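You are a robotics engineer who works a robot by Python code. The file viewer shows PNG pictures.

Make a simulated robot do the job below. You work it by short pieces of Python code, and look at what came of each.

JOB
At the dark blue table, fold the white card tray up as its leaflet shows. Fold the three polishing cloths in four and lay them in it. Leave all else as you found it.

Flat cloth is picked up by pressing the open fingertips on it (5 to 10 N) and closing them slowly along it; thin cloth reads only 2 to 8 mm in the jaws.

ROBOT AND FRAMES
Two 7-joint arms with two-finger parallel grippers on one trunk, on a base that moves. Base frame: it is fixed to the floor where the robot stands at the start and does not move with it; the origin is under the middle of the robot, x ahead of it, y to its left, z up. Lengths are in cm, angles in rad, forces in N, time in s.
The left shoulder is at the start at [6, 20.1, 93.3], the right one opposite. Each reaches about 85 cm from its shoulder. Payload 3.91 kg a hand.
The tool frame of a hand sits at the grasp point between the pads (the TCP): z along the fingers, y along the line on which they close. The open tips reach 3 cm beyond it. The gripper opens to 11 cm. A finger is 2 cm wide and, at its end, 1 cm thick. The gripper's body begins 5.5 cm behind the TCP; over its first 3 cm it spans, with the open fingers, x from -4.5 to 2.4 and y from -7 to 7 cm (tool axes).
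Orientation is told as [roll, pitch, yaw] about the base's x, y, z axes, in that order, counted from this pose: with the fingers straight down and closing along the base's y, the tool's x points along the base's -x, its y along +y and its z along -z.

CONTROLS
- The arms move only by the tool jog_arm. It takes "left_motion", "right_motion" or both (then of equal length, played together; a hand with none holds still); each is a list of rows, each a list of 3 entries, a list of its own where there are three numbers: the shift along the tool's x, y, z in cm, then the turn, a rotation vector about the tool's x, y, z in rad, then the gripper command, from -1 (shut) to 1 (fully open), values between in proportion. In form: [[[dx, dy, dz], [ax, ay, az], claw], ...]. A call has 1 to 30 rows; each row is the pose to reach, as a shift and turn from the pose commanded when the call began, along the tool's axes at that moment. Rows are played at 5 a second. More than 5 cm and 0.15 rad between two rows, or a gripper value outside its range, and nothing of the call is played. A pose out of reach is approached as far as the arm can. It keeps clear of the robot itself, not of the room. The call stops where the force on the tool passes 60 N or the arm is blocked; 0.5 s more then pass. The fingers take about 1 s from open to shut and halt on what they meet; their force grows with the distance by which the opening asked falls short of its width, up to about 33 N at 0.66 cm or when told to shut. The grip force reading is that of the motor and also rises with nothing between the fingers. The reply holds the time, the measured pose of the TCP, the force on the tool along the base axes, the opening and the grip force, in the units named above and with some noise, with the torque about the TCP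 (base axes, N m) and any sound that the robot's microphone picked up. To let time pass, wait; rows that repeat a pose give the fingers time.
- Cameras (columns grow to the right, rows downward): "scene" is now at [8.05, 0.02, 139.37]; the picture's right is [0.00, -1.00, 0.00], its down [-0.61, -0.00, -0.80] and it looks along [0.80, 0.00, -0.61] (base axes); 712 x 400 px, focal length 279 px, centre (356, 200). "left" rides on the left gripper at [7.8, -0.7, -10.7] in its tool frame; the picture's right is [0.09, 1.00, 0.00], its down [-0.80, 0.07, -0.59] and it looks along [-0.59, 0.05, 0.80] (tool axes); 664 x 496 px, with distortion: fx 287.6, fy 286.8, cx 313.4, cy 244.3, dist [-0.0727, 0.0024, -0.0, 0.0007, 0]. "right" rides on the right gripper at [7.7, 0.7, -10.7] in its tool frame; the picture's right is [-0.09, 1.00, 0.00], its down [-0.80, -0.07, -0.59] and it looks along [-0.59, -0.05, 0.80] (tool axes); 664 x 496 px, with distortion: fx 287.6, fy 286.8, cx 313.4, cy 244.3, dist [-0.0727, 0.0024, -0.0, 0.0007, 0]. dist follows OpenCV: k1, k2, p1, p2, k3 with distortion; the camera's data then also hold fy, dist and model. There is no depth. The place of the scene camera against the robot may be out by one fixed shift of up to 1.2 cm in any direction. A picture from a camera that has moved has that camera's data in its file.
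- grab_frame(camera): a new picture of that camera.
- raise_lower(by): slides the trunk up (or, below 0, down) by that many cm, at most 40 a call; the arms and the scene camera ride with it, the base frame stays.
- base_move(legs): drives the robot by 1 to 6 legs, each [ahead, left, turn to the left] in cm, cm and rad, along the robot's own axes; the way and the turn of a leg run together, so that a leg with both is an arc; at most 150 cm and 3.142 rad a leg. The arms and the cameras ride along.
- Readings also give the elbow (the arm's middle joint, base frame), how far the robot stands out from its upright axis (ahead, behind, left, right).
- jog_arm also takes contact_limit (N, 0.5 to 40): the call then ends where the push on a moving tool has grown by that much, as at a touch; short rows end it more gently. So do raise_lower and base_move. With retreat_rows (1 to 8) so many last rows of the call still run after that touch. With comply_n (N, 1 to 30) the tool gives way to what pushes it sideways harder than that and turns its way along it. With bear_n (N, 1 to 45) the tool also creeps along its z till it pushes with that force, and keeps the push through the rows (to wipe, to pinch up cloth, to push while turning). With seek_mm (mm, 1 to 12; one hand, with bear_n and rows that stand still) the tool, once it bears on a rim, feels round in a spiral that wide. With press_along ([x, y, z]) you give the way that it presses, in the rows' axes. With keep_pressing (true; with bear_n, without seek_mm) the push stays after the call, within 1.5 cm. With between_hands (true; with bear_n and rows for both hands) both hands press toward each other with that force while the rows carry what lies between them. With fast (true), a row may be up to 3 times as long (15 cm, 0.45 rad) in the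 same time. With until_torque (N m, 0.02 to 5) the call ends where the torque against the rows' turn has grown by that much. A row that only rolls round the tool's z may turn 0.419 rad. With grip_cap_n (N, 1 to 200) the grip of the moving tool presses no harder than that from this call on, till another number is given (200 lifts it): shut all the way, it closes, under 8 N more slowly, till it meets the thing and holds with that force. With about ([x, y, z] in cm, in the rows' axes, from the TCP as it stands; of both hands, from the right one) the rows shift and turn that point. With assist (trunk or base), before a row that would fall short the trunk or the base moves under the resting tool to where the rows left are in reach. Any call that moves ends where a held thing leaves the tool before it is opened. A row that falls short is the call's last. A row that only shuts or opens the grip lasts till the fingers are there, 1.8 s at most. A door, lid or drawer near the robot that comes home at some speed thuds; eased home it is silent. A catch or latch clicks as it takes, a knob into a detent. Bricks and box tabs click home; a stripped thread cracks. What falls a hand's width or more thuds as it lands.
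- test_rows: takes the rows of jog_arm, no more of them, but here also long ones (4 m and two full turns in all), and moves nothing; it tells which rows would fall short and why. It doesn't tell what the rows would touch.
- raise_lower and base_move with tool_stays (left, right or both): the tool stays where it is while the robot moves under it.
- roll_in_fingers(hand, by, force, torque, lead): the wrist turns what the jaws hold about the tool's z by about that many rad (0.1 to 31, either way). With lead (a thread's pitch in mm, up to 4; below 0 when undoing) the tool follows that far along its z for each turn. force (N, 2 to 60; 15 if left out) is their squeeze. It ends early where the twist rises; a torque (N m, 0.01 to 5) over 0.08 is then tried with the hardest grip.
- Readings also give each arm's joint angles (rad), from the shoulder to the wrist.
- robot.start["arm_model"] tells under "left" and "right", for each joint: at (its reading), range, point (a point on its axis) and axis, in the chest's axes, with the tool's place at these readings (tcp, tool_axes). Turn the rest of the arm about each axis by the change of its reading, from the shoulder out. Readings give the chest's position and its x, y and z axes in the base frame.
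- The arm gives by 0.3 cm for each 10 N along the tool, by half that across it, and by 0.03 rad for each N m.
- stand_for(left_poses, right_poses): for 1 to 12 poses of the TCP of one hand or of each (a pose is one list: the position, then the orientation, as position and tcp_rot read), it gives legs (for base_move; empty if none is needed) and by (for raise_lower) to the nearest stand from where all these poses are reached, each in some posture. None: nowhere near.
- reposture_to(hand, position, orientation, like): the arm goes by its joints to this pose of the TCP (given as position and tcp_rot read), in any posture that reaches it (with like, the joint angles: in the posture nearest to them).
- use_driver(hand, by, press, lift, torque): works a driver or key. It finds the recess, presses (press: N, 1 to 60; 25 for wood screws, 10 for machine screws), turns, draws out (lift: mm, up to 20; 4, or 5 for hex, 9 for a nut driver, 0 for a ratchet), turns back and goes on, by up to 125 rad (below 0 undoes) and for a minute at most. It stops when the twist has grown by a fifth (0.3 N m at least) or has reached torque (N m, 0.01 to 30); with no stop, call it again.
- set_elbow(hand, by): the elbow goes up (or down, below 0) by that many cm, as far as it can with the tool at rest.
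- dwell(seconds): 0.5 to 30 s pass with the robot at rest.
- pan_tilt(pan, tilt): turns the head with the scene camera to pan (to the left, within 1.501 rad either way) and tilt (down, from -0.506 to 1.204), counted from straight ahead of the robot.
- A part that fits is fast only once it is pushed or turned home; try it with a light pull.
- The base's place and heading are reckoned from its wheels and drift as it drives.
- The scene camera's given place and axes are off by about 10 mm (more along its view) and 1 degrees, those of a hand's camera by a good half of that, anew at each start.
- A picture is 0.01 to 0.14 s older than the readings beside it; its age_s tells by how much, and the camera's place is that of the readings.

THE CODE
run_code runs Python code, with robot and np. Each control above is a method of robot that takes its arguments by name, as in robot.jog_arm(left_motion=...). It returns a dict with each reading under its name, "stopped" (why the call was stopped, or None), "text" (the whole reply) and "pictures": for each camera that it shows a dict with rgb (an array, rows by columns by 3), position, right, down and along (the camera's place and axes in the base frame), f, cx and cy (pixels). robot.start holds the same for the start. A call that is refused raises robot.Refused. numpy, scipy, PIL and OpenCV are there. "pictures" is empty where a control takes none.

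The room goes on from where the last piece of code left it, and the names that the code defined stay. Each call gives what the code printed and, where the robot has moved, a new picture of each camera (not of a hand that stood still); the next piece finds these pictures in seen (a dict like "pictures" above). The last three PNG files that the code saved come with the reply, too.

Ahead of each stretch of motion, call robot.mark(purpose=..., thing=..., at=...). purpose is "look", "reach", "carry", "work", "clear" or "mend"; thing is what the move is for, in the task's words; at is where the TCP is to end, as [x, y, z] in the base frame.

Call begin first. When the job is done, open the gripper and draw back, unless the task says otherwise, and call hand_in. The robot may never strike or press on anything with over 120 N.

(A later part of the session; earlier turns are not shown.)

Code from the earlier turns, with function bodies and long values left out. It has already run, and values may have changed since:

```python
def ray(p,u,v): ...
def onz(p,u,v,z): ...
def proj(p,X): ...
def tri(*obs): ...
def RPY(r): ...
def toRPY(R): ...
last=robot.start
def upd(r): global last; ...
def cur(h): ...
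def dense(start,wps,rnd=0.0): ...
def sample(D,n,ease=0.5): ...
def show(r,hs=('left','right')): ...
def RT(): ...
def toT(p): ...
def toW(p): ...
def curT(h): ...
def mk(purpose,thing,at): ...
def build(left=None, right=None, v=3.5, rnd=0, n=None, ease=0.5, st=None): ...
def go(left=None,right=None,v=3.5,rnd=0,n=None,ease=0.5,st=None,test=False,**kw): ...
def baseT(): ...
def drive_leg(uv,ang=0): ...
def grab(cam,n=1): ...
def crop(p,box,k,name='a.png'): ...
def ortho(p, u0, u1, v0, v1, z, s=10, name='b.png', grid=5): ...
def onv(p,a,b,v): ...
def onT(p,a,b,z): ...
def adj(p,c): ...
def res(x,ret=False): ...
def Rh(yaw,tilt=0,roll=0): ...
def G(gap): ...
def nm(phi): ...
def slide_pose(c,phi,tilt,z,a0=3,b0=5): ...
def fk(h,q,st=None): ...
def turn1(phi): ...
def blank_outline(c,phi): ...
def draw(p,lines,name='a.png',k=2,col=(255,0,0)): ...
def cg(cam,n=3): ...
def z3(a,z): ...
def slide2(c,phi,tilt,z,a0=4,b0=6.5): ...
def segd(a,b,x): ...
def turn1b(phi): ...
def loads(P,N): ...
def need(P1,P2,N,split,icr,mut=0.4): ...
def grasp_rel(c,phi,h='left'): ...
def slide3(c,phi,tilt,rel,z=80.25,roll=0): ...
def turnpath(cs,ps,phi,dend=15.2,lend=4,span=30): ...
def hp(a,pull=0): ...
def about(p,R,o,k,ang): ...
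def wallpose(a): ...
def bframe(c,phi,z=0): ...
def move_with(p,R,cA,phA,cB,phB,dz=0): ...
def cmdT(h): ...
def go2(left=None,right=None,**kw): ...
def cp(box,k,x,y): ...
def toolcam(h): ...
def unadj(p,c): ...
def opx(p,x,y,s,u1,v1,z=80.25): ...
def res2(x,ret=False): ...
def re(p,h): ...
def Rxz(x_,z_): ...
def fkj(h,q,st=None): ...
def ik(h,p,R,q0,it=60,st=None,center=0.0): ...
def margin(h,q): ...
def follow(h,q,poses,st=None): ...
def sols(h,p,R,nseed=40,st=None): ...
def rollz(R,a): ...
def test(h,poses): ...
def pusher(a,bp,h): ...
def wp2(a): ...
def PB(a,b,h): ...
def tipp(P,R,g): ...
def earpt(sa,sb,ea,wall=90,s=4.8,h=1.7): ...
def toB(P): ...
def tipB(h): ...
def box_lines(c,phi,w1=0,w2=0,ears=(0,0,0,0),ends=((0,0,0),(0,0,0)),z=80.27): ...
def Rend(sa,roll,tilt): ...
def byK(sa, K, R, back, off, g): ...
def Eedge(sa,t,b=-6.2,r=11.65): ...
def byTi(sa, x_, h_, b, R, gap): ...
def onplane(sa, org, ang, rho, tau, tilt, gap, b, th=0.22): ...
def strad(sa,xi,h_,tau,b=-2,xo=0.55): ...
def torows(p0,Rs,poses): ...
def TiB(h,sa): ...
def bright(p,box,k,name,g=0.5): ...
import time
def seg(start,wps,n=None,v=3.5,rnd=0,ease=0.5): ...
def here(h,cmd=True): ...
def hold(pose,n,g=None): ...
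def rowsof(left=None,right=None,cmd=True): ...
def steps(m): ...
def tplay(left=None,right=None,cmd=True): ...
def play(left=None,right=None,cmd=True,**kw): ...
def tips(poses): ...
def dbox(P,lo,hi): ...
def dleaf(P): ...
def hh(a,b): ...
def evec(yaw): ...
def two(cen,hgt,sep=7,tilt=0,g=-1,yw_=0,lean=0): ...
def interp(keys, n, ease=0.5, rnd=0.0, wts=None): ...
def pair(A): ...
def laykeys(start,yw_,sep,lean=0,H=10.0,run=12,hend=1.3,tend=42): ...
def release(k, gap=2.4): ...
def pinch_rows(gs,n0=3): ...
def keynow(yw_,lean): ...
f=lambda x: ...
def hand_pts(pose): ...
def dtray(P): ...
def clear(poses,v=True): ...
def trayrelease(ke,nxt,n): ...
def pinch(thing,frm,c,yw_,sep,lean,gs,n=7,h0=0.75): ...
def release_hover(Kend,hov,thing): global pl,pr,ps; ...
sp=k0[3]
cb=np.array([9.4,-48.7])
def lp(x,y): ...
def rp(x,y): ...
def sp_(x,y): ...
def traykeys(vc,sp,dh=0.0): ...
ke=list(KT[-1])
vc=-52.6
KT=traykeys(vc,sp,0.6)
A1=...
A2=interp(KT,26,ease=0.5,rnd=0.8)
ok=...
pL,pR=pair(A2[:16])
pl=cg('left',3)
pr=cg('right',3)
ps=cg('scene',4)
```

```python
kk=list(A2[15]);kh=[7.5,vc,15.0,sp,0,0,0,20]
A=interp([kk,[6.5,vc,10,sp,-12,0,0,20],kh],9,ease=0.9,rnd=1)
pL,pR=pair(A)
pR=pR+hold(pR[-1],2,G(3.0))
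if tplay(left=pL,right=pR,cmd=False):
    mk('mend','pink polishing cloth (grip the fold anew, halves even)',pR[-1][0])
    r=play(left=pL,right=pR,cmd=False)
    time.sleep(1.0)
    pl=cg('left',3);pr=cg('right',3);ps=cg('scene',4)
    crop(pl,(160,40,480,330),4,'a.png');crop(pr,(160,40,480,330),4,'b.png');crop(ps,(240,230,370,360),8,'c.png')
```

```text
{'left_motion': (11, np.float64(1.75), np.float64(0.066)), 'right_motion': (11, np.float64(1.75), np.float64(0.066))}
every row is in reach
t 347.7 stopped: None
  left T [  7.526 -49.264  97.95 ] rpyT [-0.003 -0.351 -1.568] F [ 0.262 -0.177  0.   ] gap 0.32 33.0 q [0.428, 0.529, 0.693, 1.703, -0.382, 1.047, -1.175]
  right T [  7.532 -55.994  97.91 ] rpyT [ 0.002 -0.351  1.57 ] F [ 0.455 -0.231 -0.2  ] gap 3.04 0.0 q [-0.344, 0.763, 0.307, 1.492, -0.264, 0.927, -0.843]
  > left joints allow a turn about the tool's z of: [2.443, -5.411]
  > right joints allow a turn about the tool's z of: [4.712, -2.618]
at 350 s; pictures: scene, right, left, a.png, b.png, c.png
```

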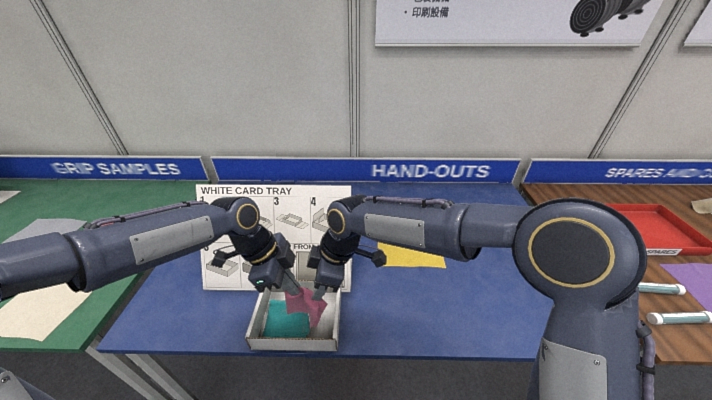

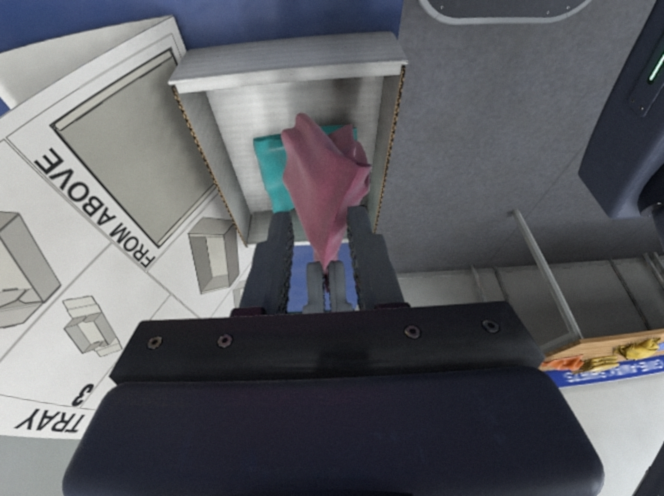

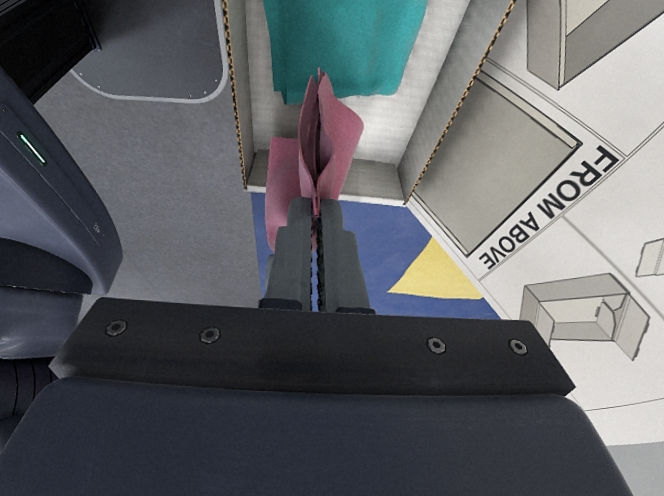

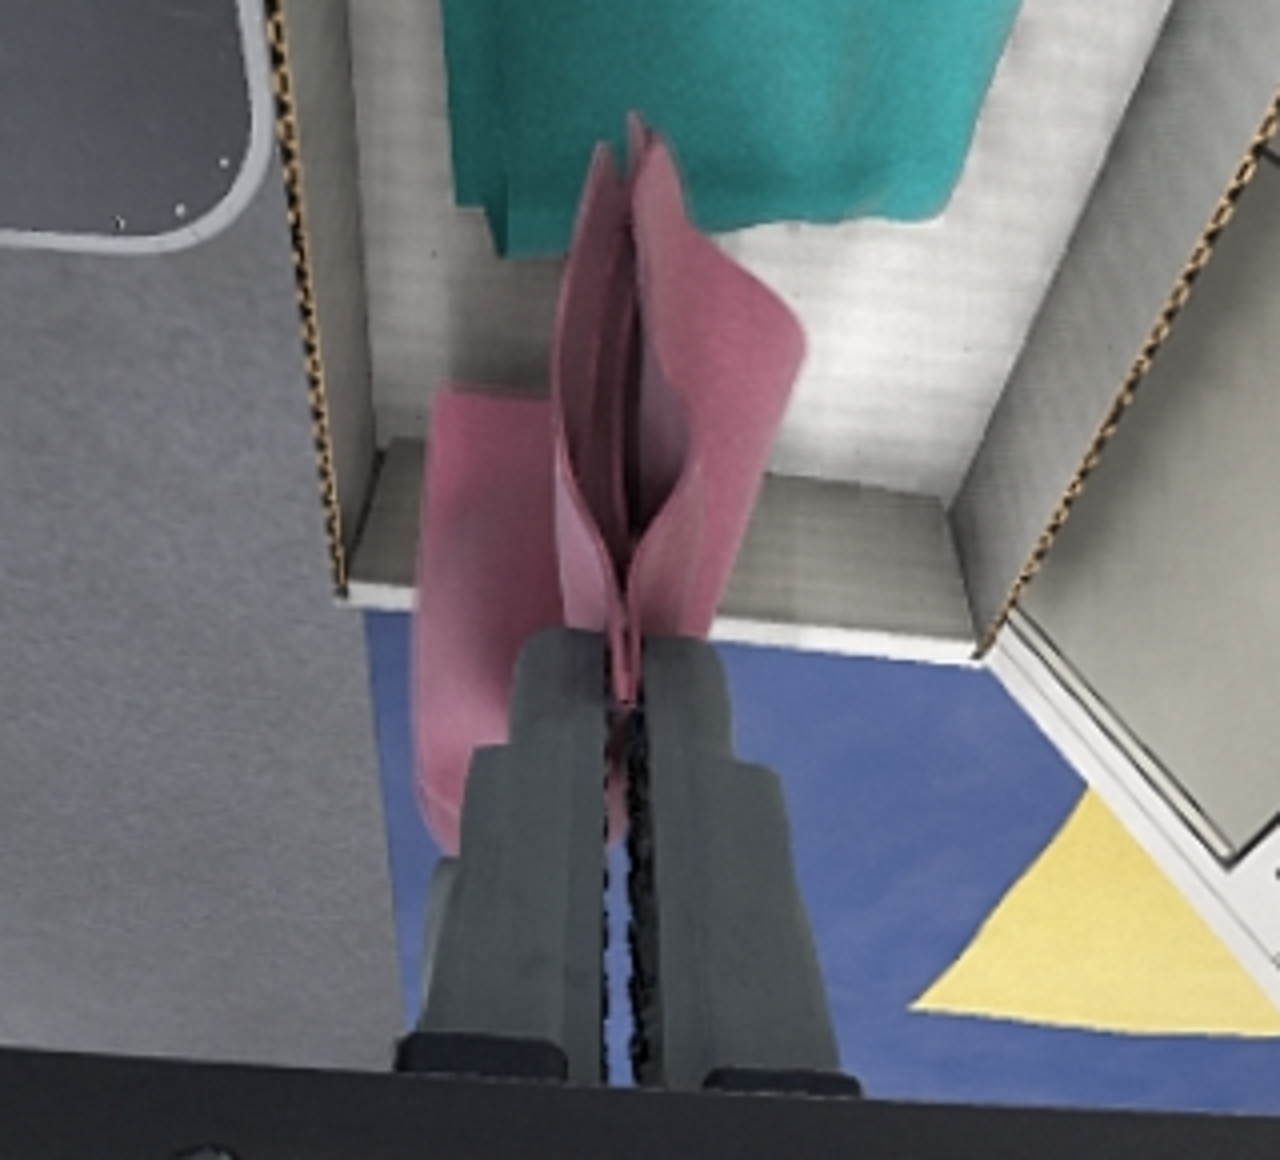

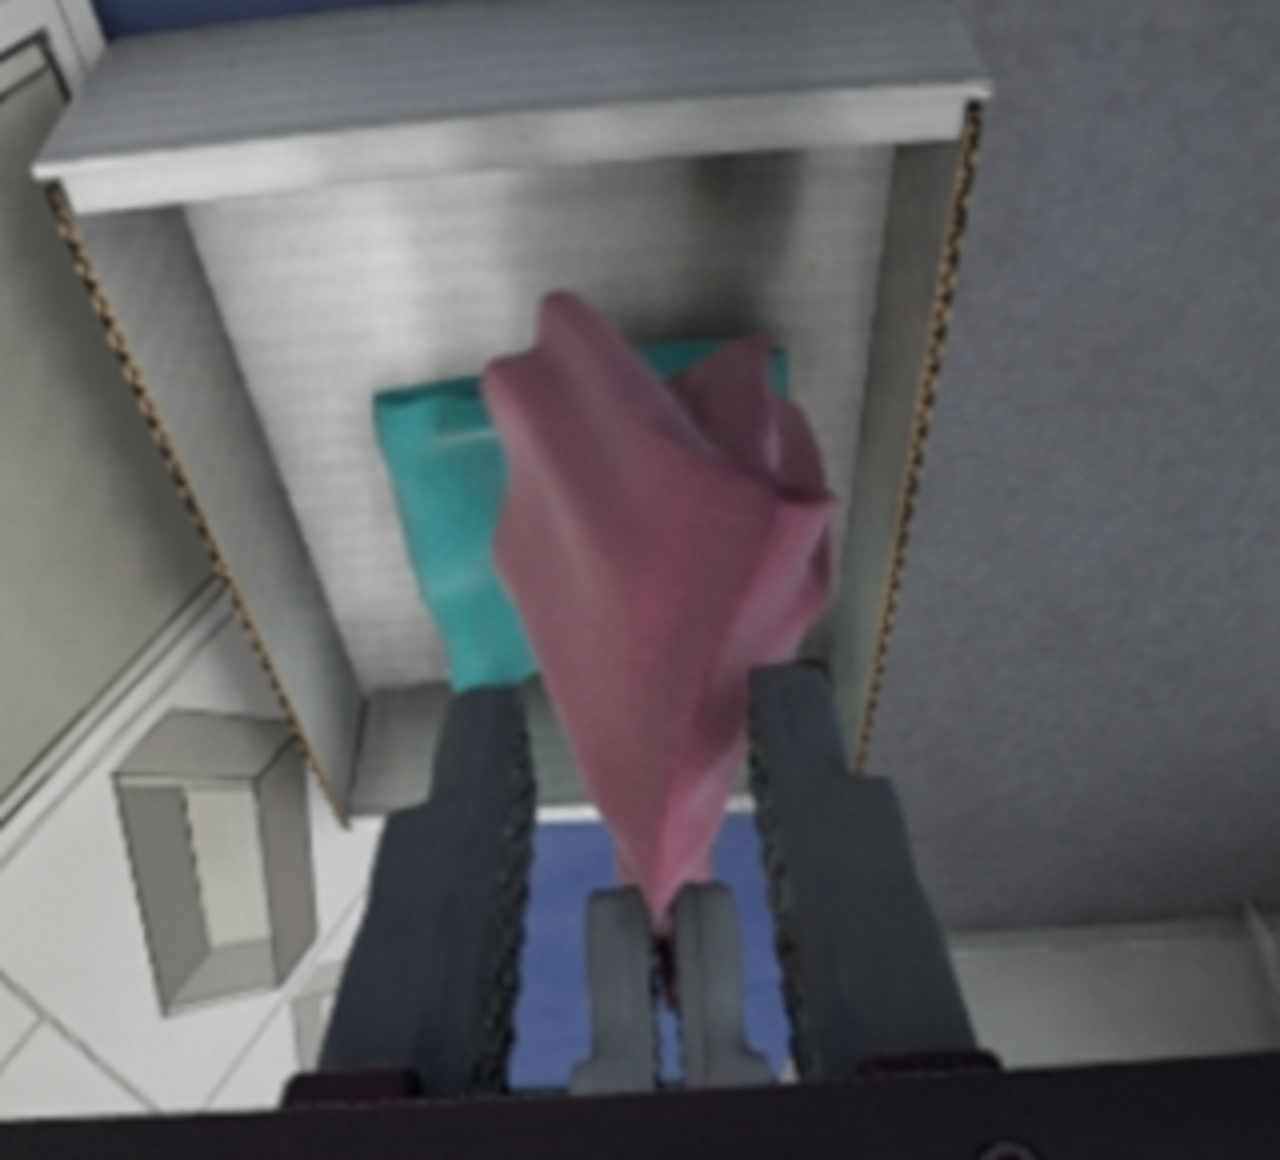

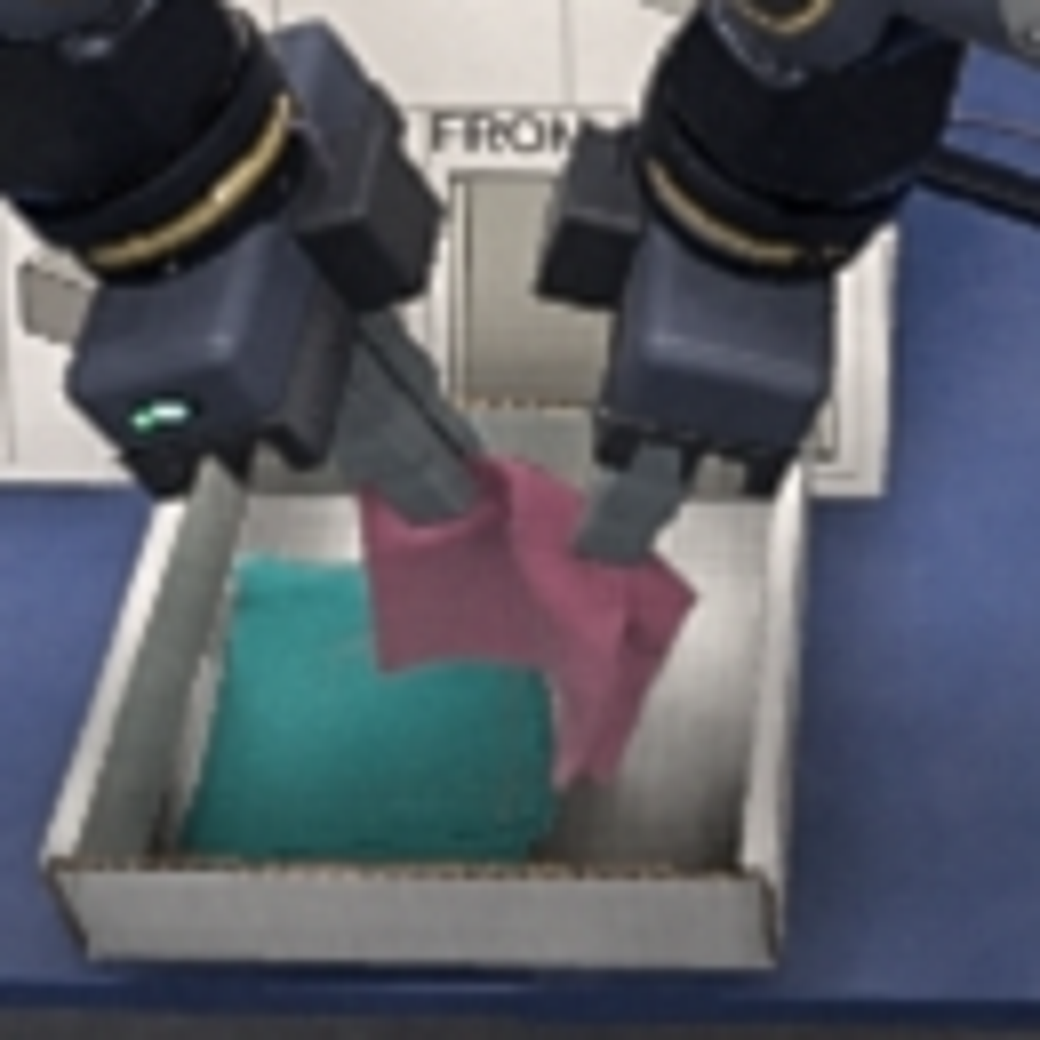

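```python
pl=cg('left',6);pr=cg('right',6);ps=cg('scene',8)
def lp(x,y): return (160+(x-1.5)/4,40+(y-1.5)/4)
rp=lp
def sp_(x,y): return (240+(x-3.5)/8,230+(y-3.5)/8)
def T3(nm_,*o):
    X,e=tri(*o);print(nm_,toT(X),e);return toT(X)
ap=T3('apex',(pr,*rp(835,497)),(ps,*sp_(695,598)))
e1_=T3('near end a',(pr,*rp(795,400)),(ps,*sp_(560,780)),(pl,*lp(437,388)))
e2_=T3('near end b',(pr,*rp(757,335)),(ps,*sp_(608,778)))
e3_=T3('far end',(pr,*rp(485,370)),(pl,*lp(803,345)))
print(np.linalg.norm(ap-e1_),np.linalg.norm(ap-e2_),np.linalg.norm(ap-e3_))
for h in('left','right'):
    p,R=curT(h);print(h,p+3*R[:,2])
crop(pr,(260,100,400,290),7,'b.png');crop(ps,(275,275,345,335),16,'c.png');crop(pl,(240,50,380,270),6,'a.png')
```

```text
apex [  4.912 -57.228  93.423] [0.36, 0.36]
near end a [  4.083 -52.828  85.516] [0.28, 0.32, 0.16]
near end b [  4.844 -53.866  84.386] [0.12, 0.12]
far end [ 10.96  -52.755  83.045] [0.37, 0.37]
9.08667705571511 9.642413248445932 12.817890548143135
left [  7.52  -50.295  95.133]
right [  7.526 -54.963  95.093]
at 350 s; pictures: b.png, c.png, a.png
```

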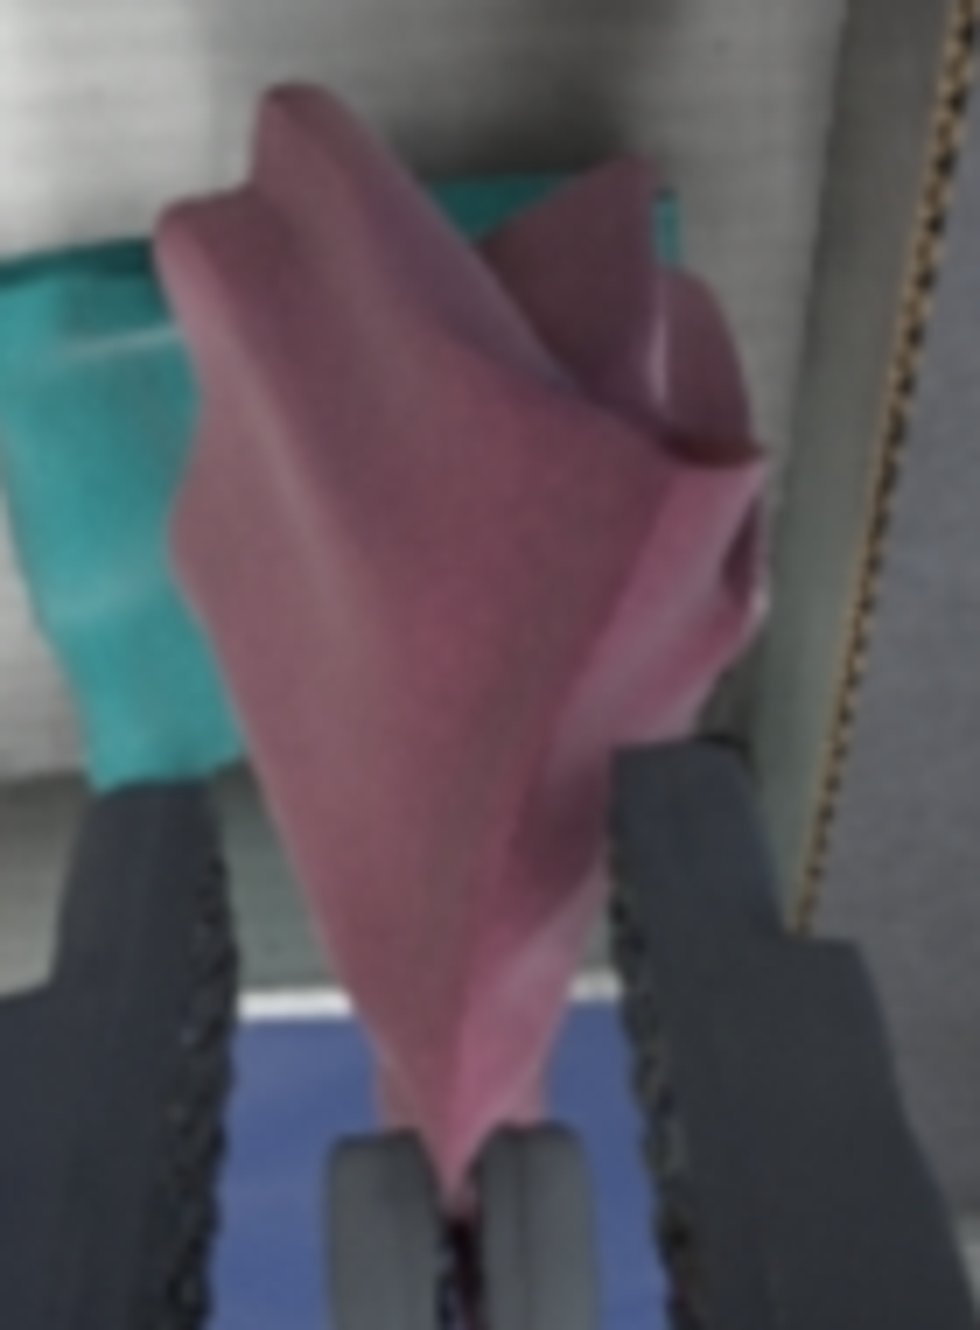

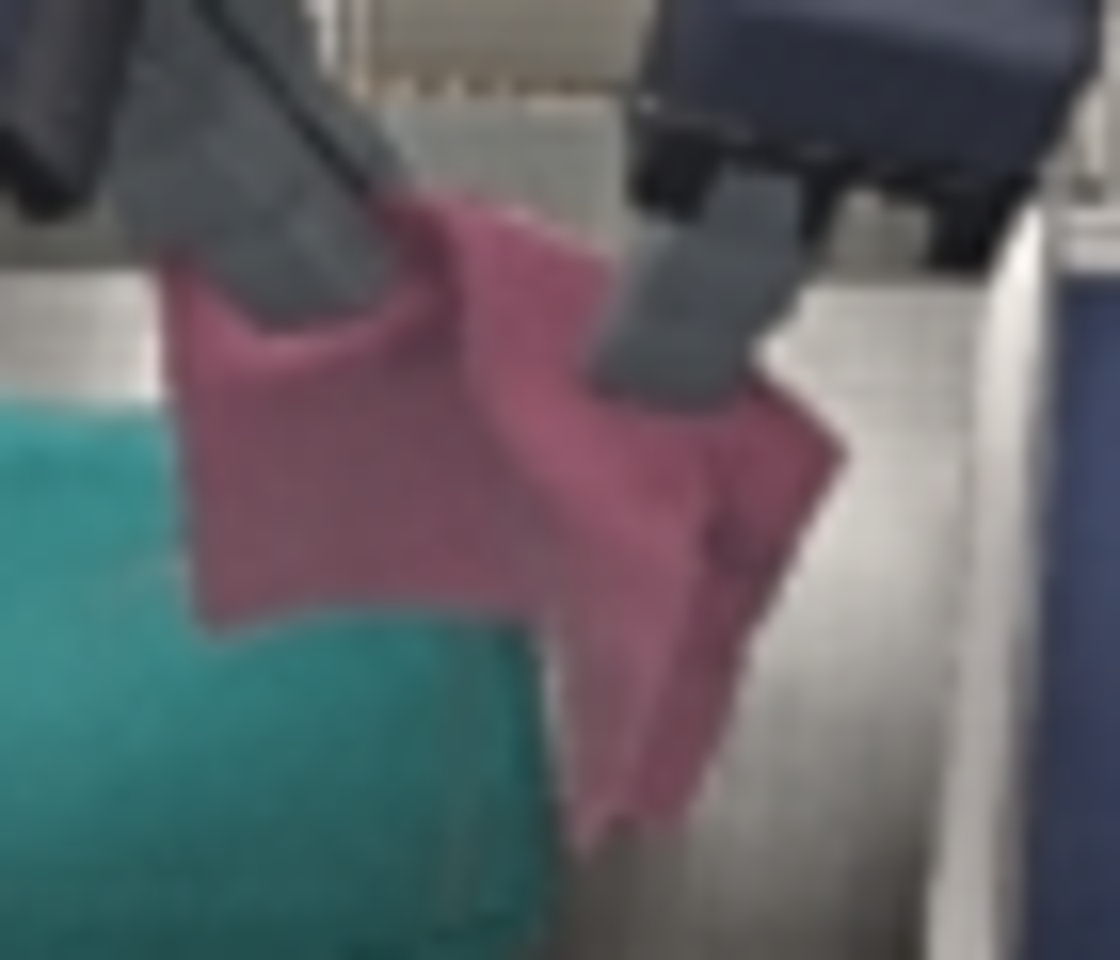

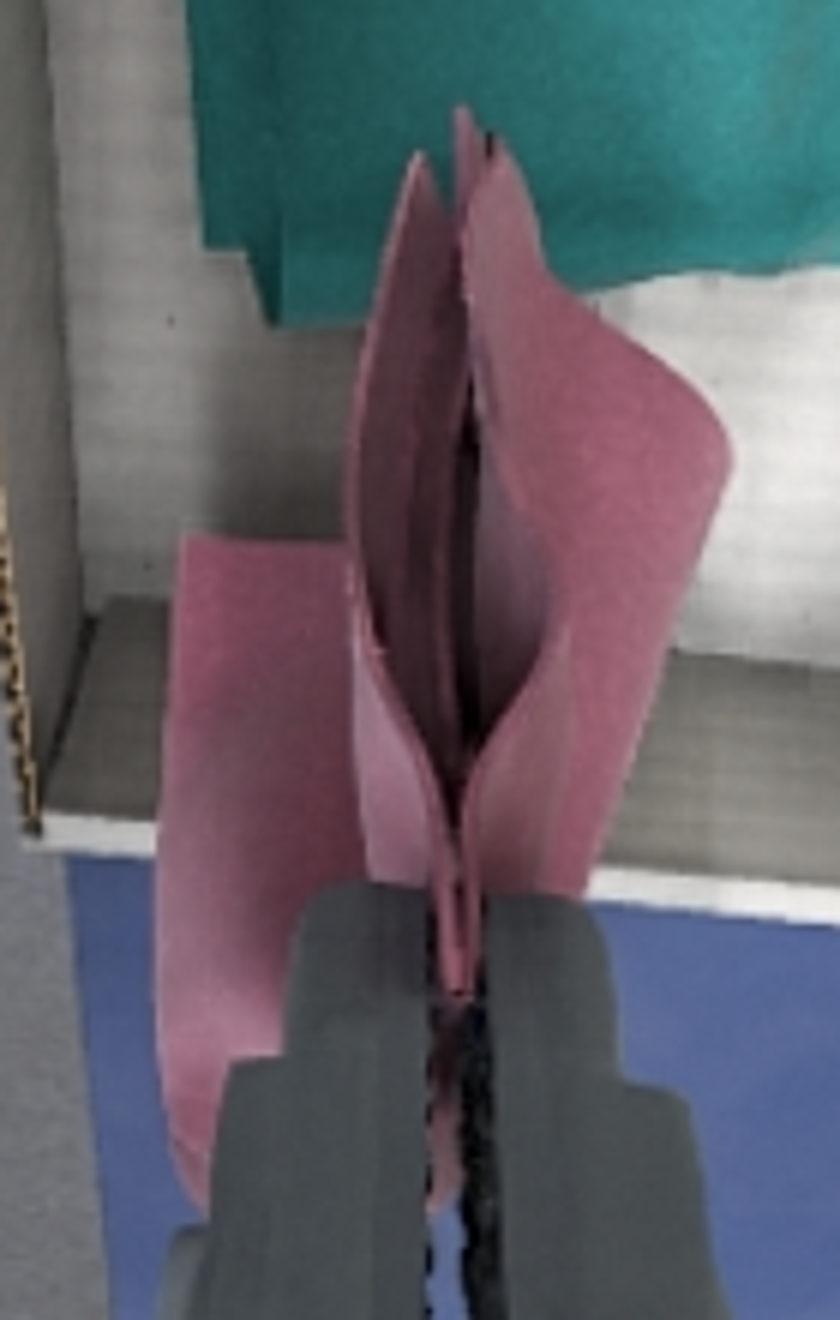

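```python
def r7(x,y): return (260+(x-3)/7,100+(y-3)/7)
def s16(x,y): return (275+(x-7.5)/16,275+(y-7.5)/16)
Lt=np.array([7.52,-50.3,95.13])
def along(p,px,P0,d):
    o,dv=ray(p,*px);o=toT(o);dv=RT().T@dv;b=(o-P0)@dv;c=(o-P0)@(o-P0)-d*d;D=b*b-c
    return [o+dv*(-b+s*np.sqrt(max(D,0))) for s in(1,-1)]
ap=T3('apex inner',(pr,*r7(765,445)),(ps,*s16(848,455)))
ap2=T3('apex outer',(pr,*r7(765,600)),(ps,*s16(700,570)))
na=T3('near outer end',(pr,*r7(700,280)),(pl,240+(187-2.5)/6,50+(538-2.5)/6))
nb_=T3('near inner end',(pr,*r7(640,160)),(ps,*s16(680,825)))
print('from left grip',np.linalg.norm(na-Lt),np.linalg.norm(nb_-Lt),np.linalg.norm(ap-Lt),'apex-near',np.linalg.norm(ap-na),np.linalg.norm(ap-nb_))
for nm_,px,d in(('far inner',r7(295,85),11.3),('far inner',r7(295,85),10.8),('far outer',r7(170,210),10.5)):
    X=along(pr,px,Lt,d)[0];print(nm_,X,np.linalg.norm(X-ap))
# check of the scene camera on the fingertips
for h,px in(('left',s16(335,322)),('right',s16(660,408))):
    p,R=curT(h);g=last[h+'_finger_gap'];P=p+3*R[:,2]-np.array([g/2+0.9,0,0]);print(h,proj(ps,toW(P)[None])[0],px)
```

```text
apex inner [  4.983 -57.518  93.757] [0.41, 0.41]
apex outer [  4.385 -55.174  92.574] [0.03, 0.03]
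near outer end [  4.041 -53.161  85.489] [0.02, 0.02]
near inner end [  4.739 -54.28   84.904] [0.13, 0.13]
from left grip 10.64075784684908 11.320092694280161 7.773204481489633 apex-near 9.393093747798325 9.429972234857193
far inner [  8.379 -56.023  85.424] 9.121841651873702
far inner [  8.313 -56.627  86.413] 8.11304081655982
far outer [  9.836 -55.112  86.09 ] 9.388089567600552
left [295.996 295.038] (295.46875, 294.65625)
right [316.557 300.549] (315.78125, 300.03125)
at 350 s; pictures: none, as the robot has not moved
```

```python
Rg=Rh(72,48);dg=Rg[:,2];Tg=np.array([5.9,-54.45,92.6])
s=here('right',False)
pR=seg(s,[tipp(np.array([6.3,-55.9,96.1]),Rh(85,28),G(5.5)),tipp(Tg-3.2*dg,Rg,G(5.5)),tipp(Tg,Rg,G(5.5))],n=10,rnd=0.6,ease=0.7)
print([np.round(p+3*R[:,2],1).tolist() for p,R,g in pR]);clear(pR);print(min(hh(x,here('left')) for x in pR))
if tplay(right=pR,cmd=False):
    mk('mend','pink polishing cloth (grip the fold anew, halves even)',pR[-1][0])
    r=play(right=pR,cmd=False)
    pl=cg('left',3);pr=cg('right',3);ps=cg('scene',5)
    crop(pl,(220,40,420,300),5,'a.png');crop(pr,(200,40,440,330),4,'b.png');crop(ps,(265,260,365,345),11,'c.png')
```

```text
[[7.3, -55.1, 95.3], [6.9, -55.4, 95.6], [6.3, -55.9, 96.0], [6.1, -56.0, 95.8], [5.8, -56.2, 95.5], [5.6, -56.4, 95.2], [5.3, -56.6, 94.9], [5.2, -56.5, 94.5], [5.7, -55.2, 93.3], [5.9, -54.4, 92.6]]
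body-table 13.7  fingers-table 11.8  leaflet 13.0  tray 6.5 [9 9 9 9]
2.4590966519295194
{'right_motion': (10, np.float64(1.8), np.float64(0.093))}
every row is in reach
t 352.3 stopped: None
  right T [  5.219 -56.614  94.55 ] rpyT [-0.002 -0.84   1.263] F [0.354 0.524 0.1  ] gap 5.38 0.0 q [0.031, 0.724, 0.543, 1.957, 0.003, 0.15, -0.99]
  > right joints allow a turn about the tool's z of: [5.061, -3.142]
at 352 s; pictures: scene, right, a.png, b.png, c.png
```

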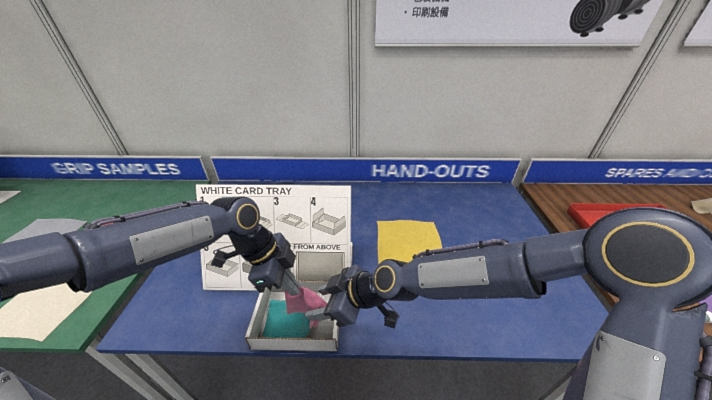

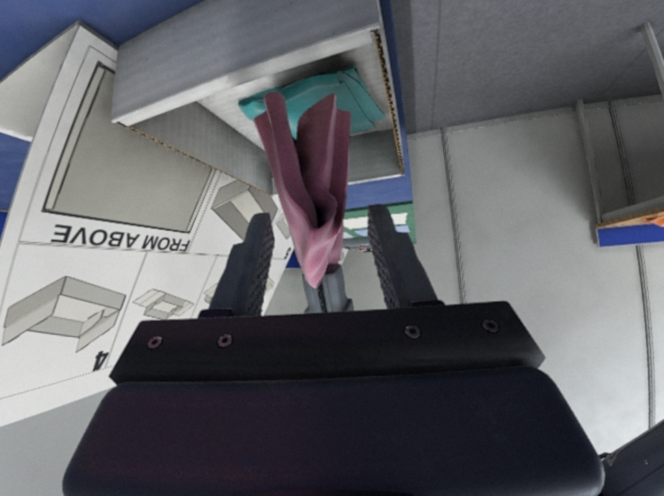

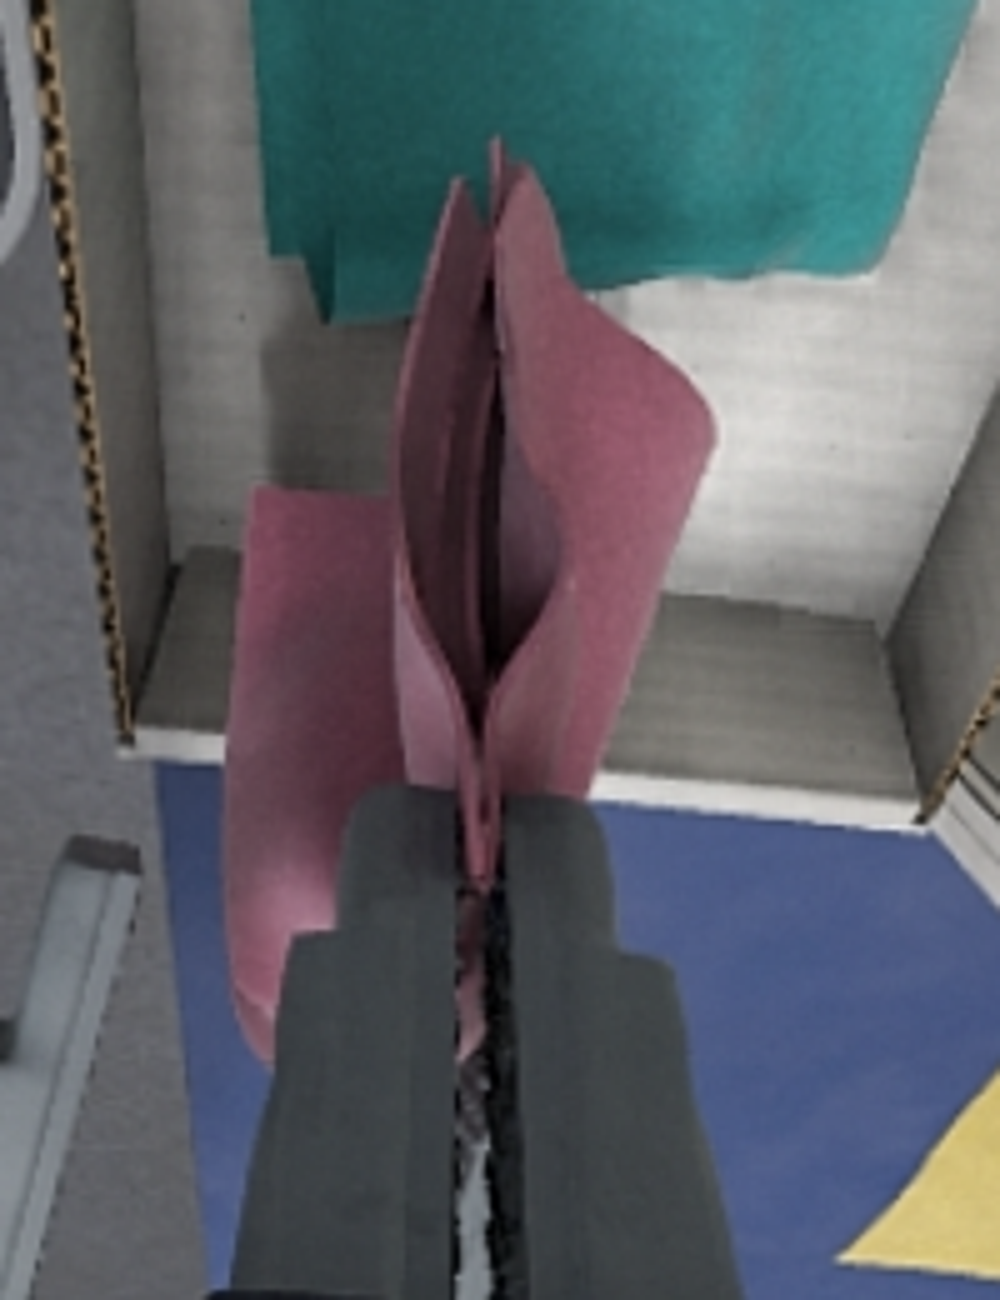

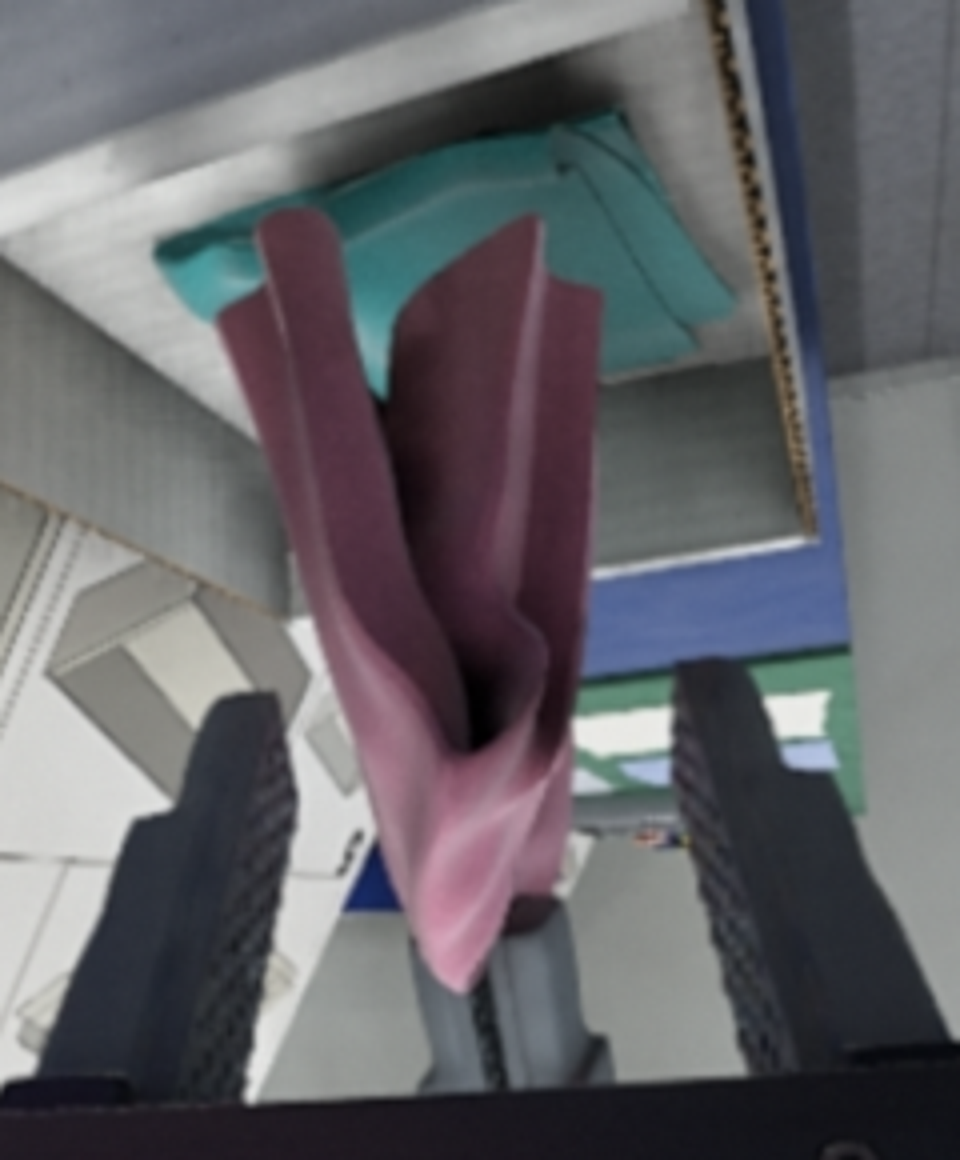

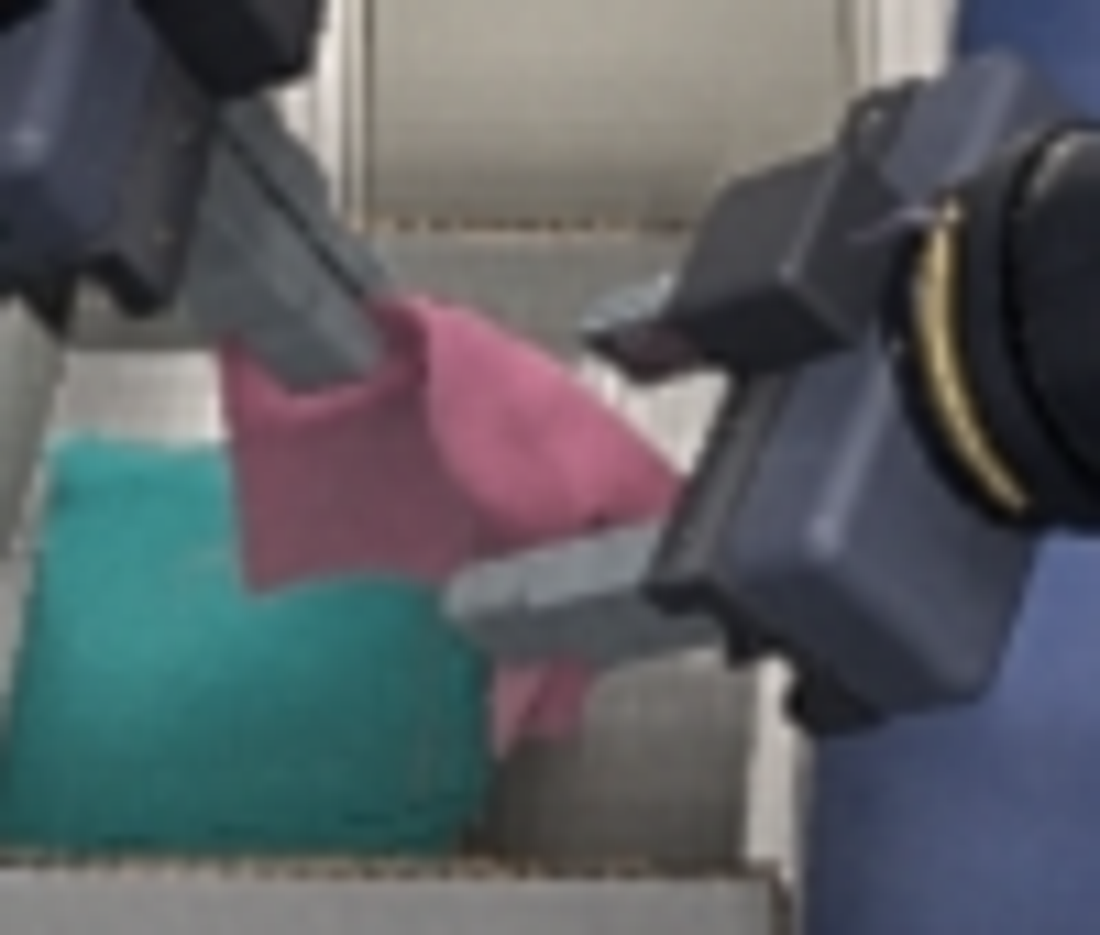

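```python
s=here('right',False)
r=play(right=hold(s,1,G(2.5))+hold(s,1,-1),cmd=False)
pr=cg('right',3);crop(pr,(200,40,440,330),4,'c.png')
(pl_,Rl_),(pr_,Rr_)=curT('left'),curT('right');dist=np.linalg.norm(pl_+3*Rl_[:,2]-pr_-3*Rr_[:,2]);print('dist',dist)
if r['right_finger_gap']>0.15:
    sp=dist/2-0.05;vc=-52.5
    kh=[7.5,-50.3-sp,15.1,sp,0,0,0,20]
    pR=seg(here('right',False),[pair([kh])[1][0]],n=6,ease=0.8)
    print([round(float(np.linalg.norm(pl_+3*Rl_[:,2]-p-3*R[:,2])),2) for p,R,g in pR],min(hh(x,here('left')) for x in pR))
    KT=traykeys(vc,sp,0.6)
    A1=interp([kh,[-1,vc,15.4,sp,-8,0,0,20],[-5.2,vc,14.8,sp,-12,0,0,20],KT[0]],10,ease=0.9,rnd=1.5)
    a,b=pair(A1);pL=hold(here('left',False),6)+a;pR=pR+b
    if tplay(left=pL,right=pR,cmd=False):
        mk('mend','pink polishing cloth (lay it again, halves even)',pair([KT[-1]])[0][0][0])
        r=play(left=pL,right=pR,cmd=False)
        pl=cg('left',3);pr=cg('right',3)
        crop(pl,(200,40,440,330),4,'a.png');crop(pr,(200,40,440,330),4,'b.png')
```

```text
t 354.5 stopped: None
  right T [  5.218 -56.655  94.63 ] rpyT [-0.007 -0.838  1.265] F [1.233 0.693 0.1  ] gap 0.34 32.8 q [0.028, 0.721, 0.539, 1.958, 0.002, 0.15, -0.986]
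  > right joints allow a turn about the tool's z of: [5.061, -3.142]
dist 5.152552491967344
[5.06, 4.9, 4.8, 4.83, 4.94, 5.03] 2.3994334374298467
{'left_motion': (16, np.float64(2.08), np.float64(0.036)), 'right_motion': (16, np.float64(2.08), np.float64(0.135))}
every row is in reach
t 358.4 stopped: None
  left T [ -4.9   -48.952  95.79 ] rpyT [-0.256 -0.337 -1.486] F [ 0.   0.  -0.2] gap 0.32 32.8 q [0.532, 0.372, 0.714, 2.021, -0.223, 1.07, -1.183]
  right T [ -4.946 -55.979  95.81 ] rpyT [ 0.264 -0.34   1.481] F [ 0.358 -0.204 -0.2  ] gap 0.34 33.0 q [-0.393, 0.667, 0.309, 1.796, -0.052, 0.883, -0.796]
  > left joints allow a turn about the tool's z of: [2.793, -4.538]
  > right joints allow a turn about the tool's z of: [4.712, -2.967]
at 359 s; pictures: scene, right, left, c.png, a.png, b.png
```

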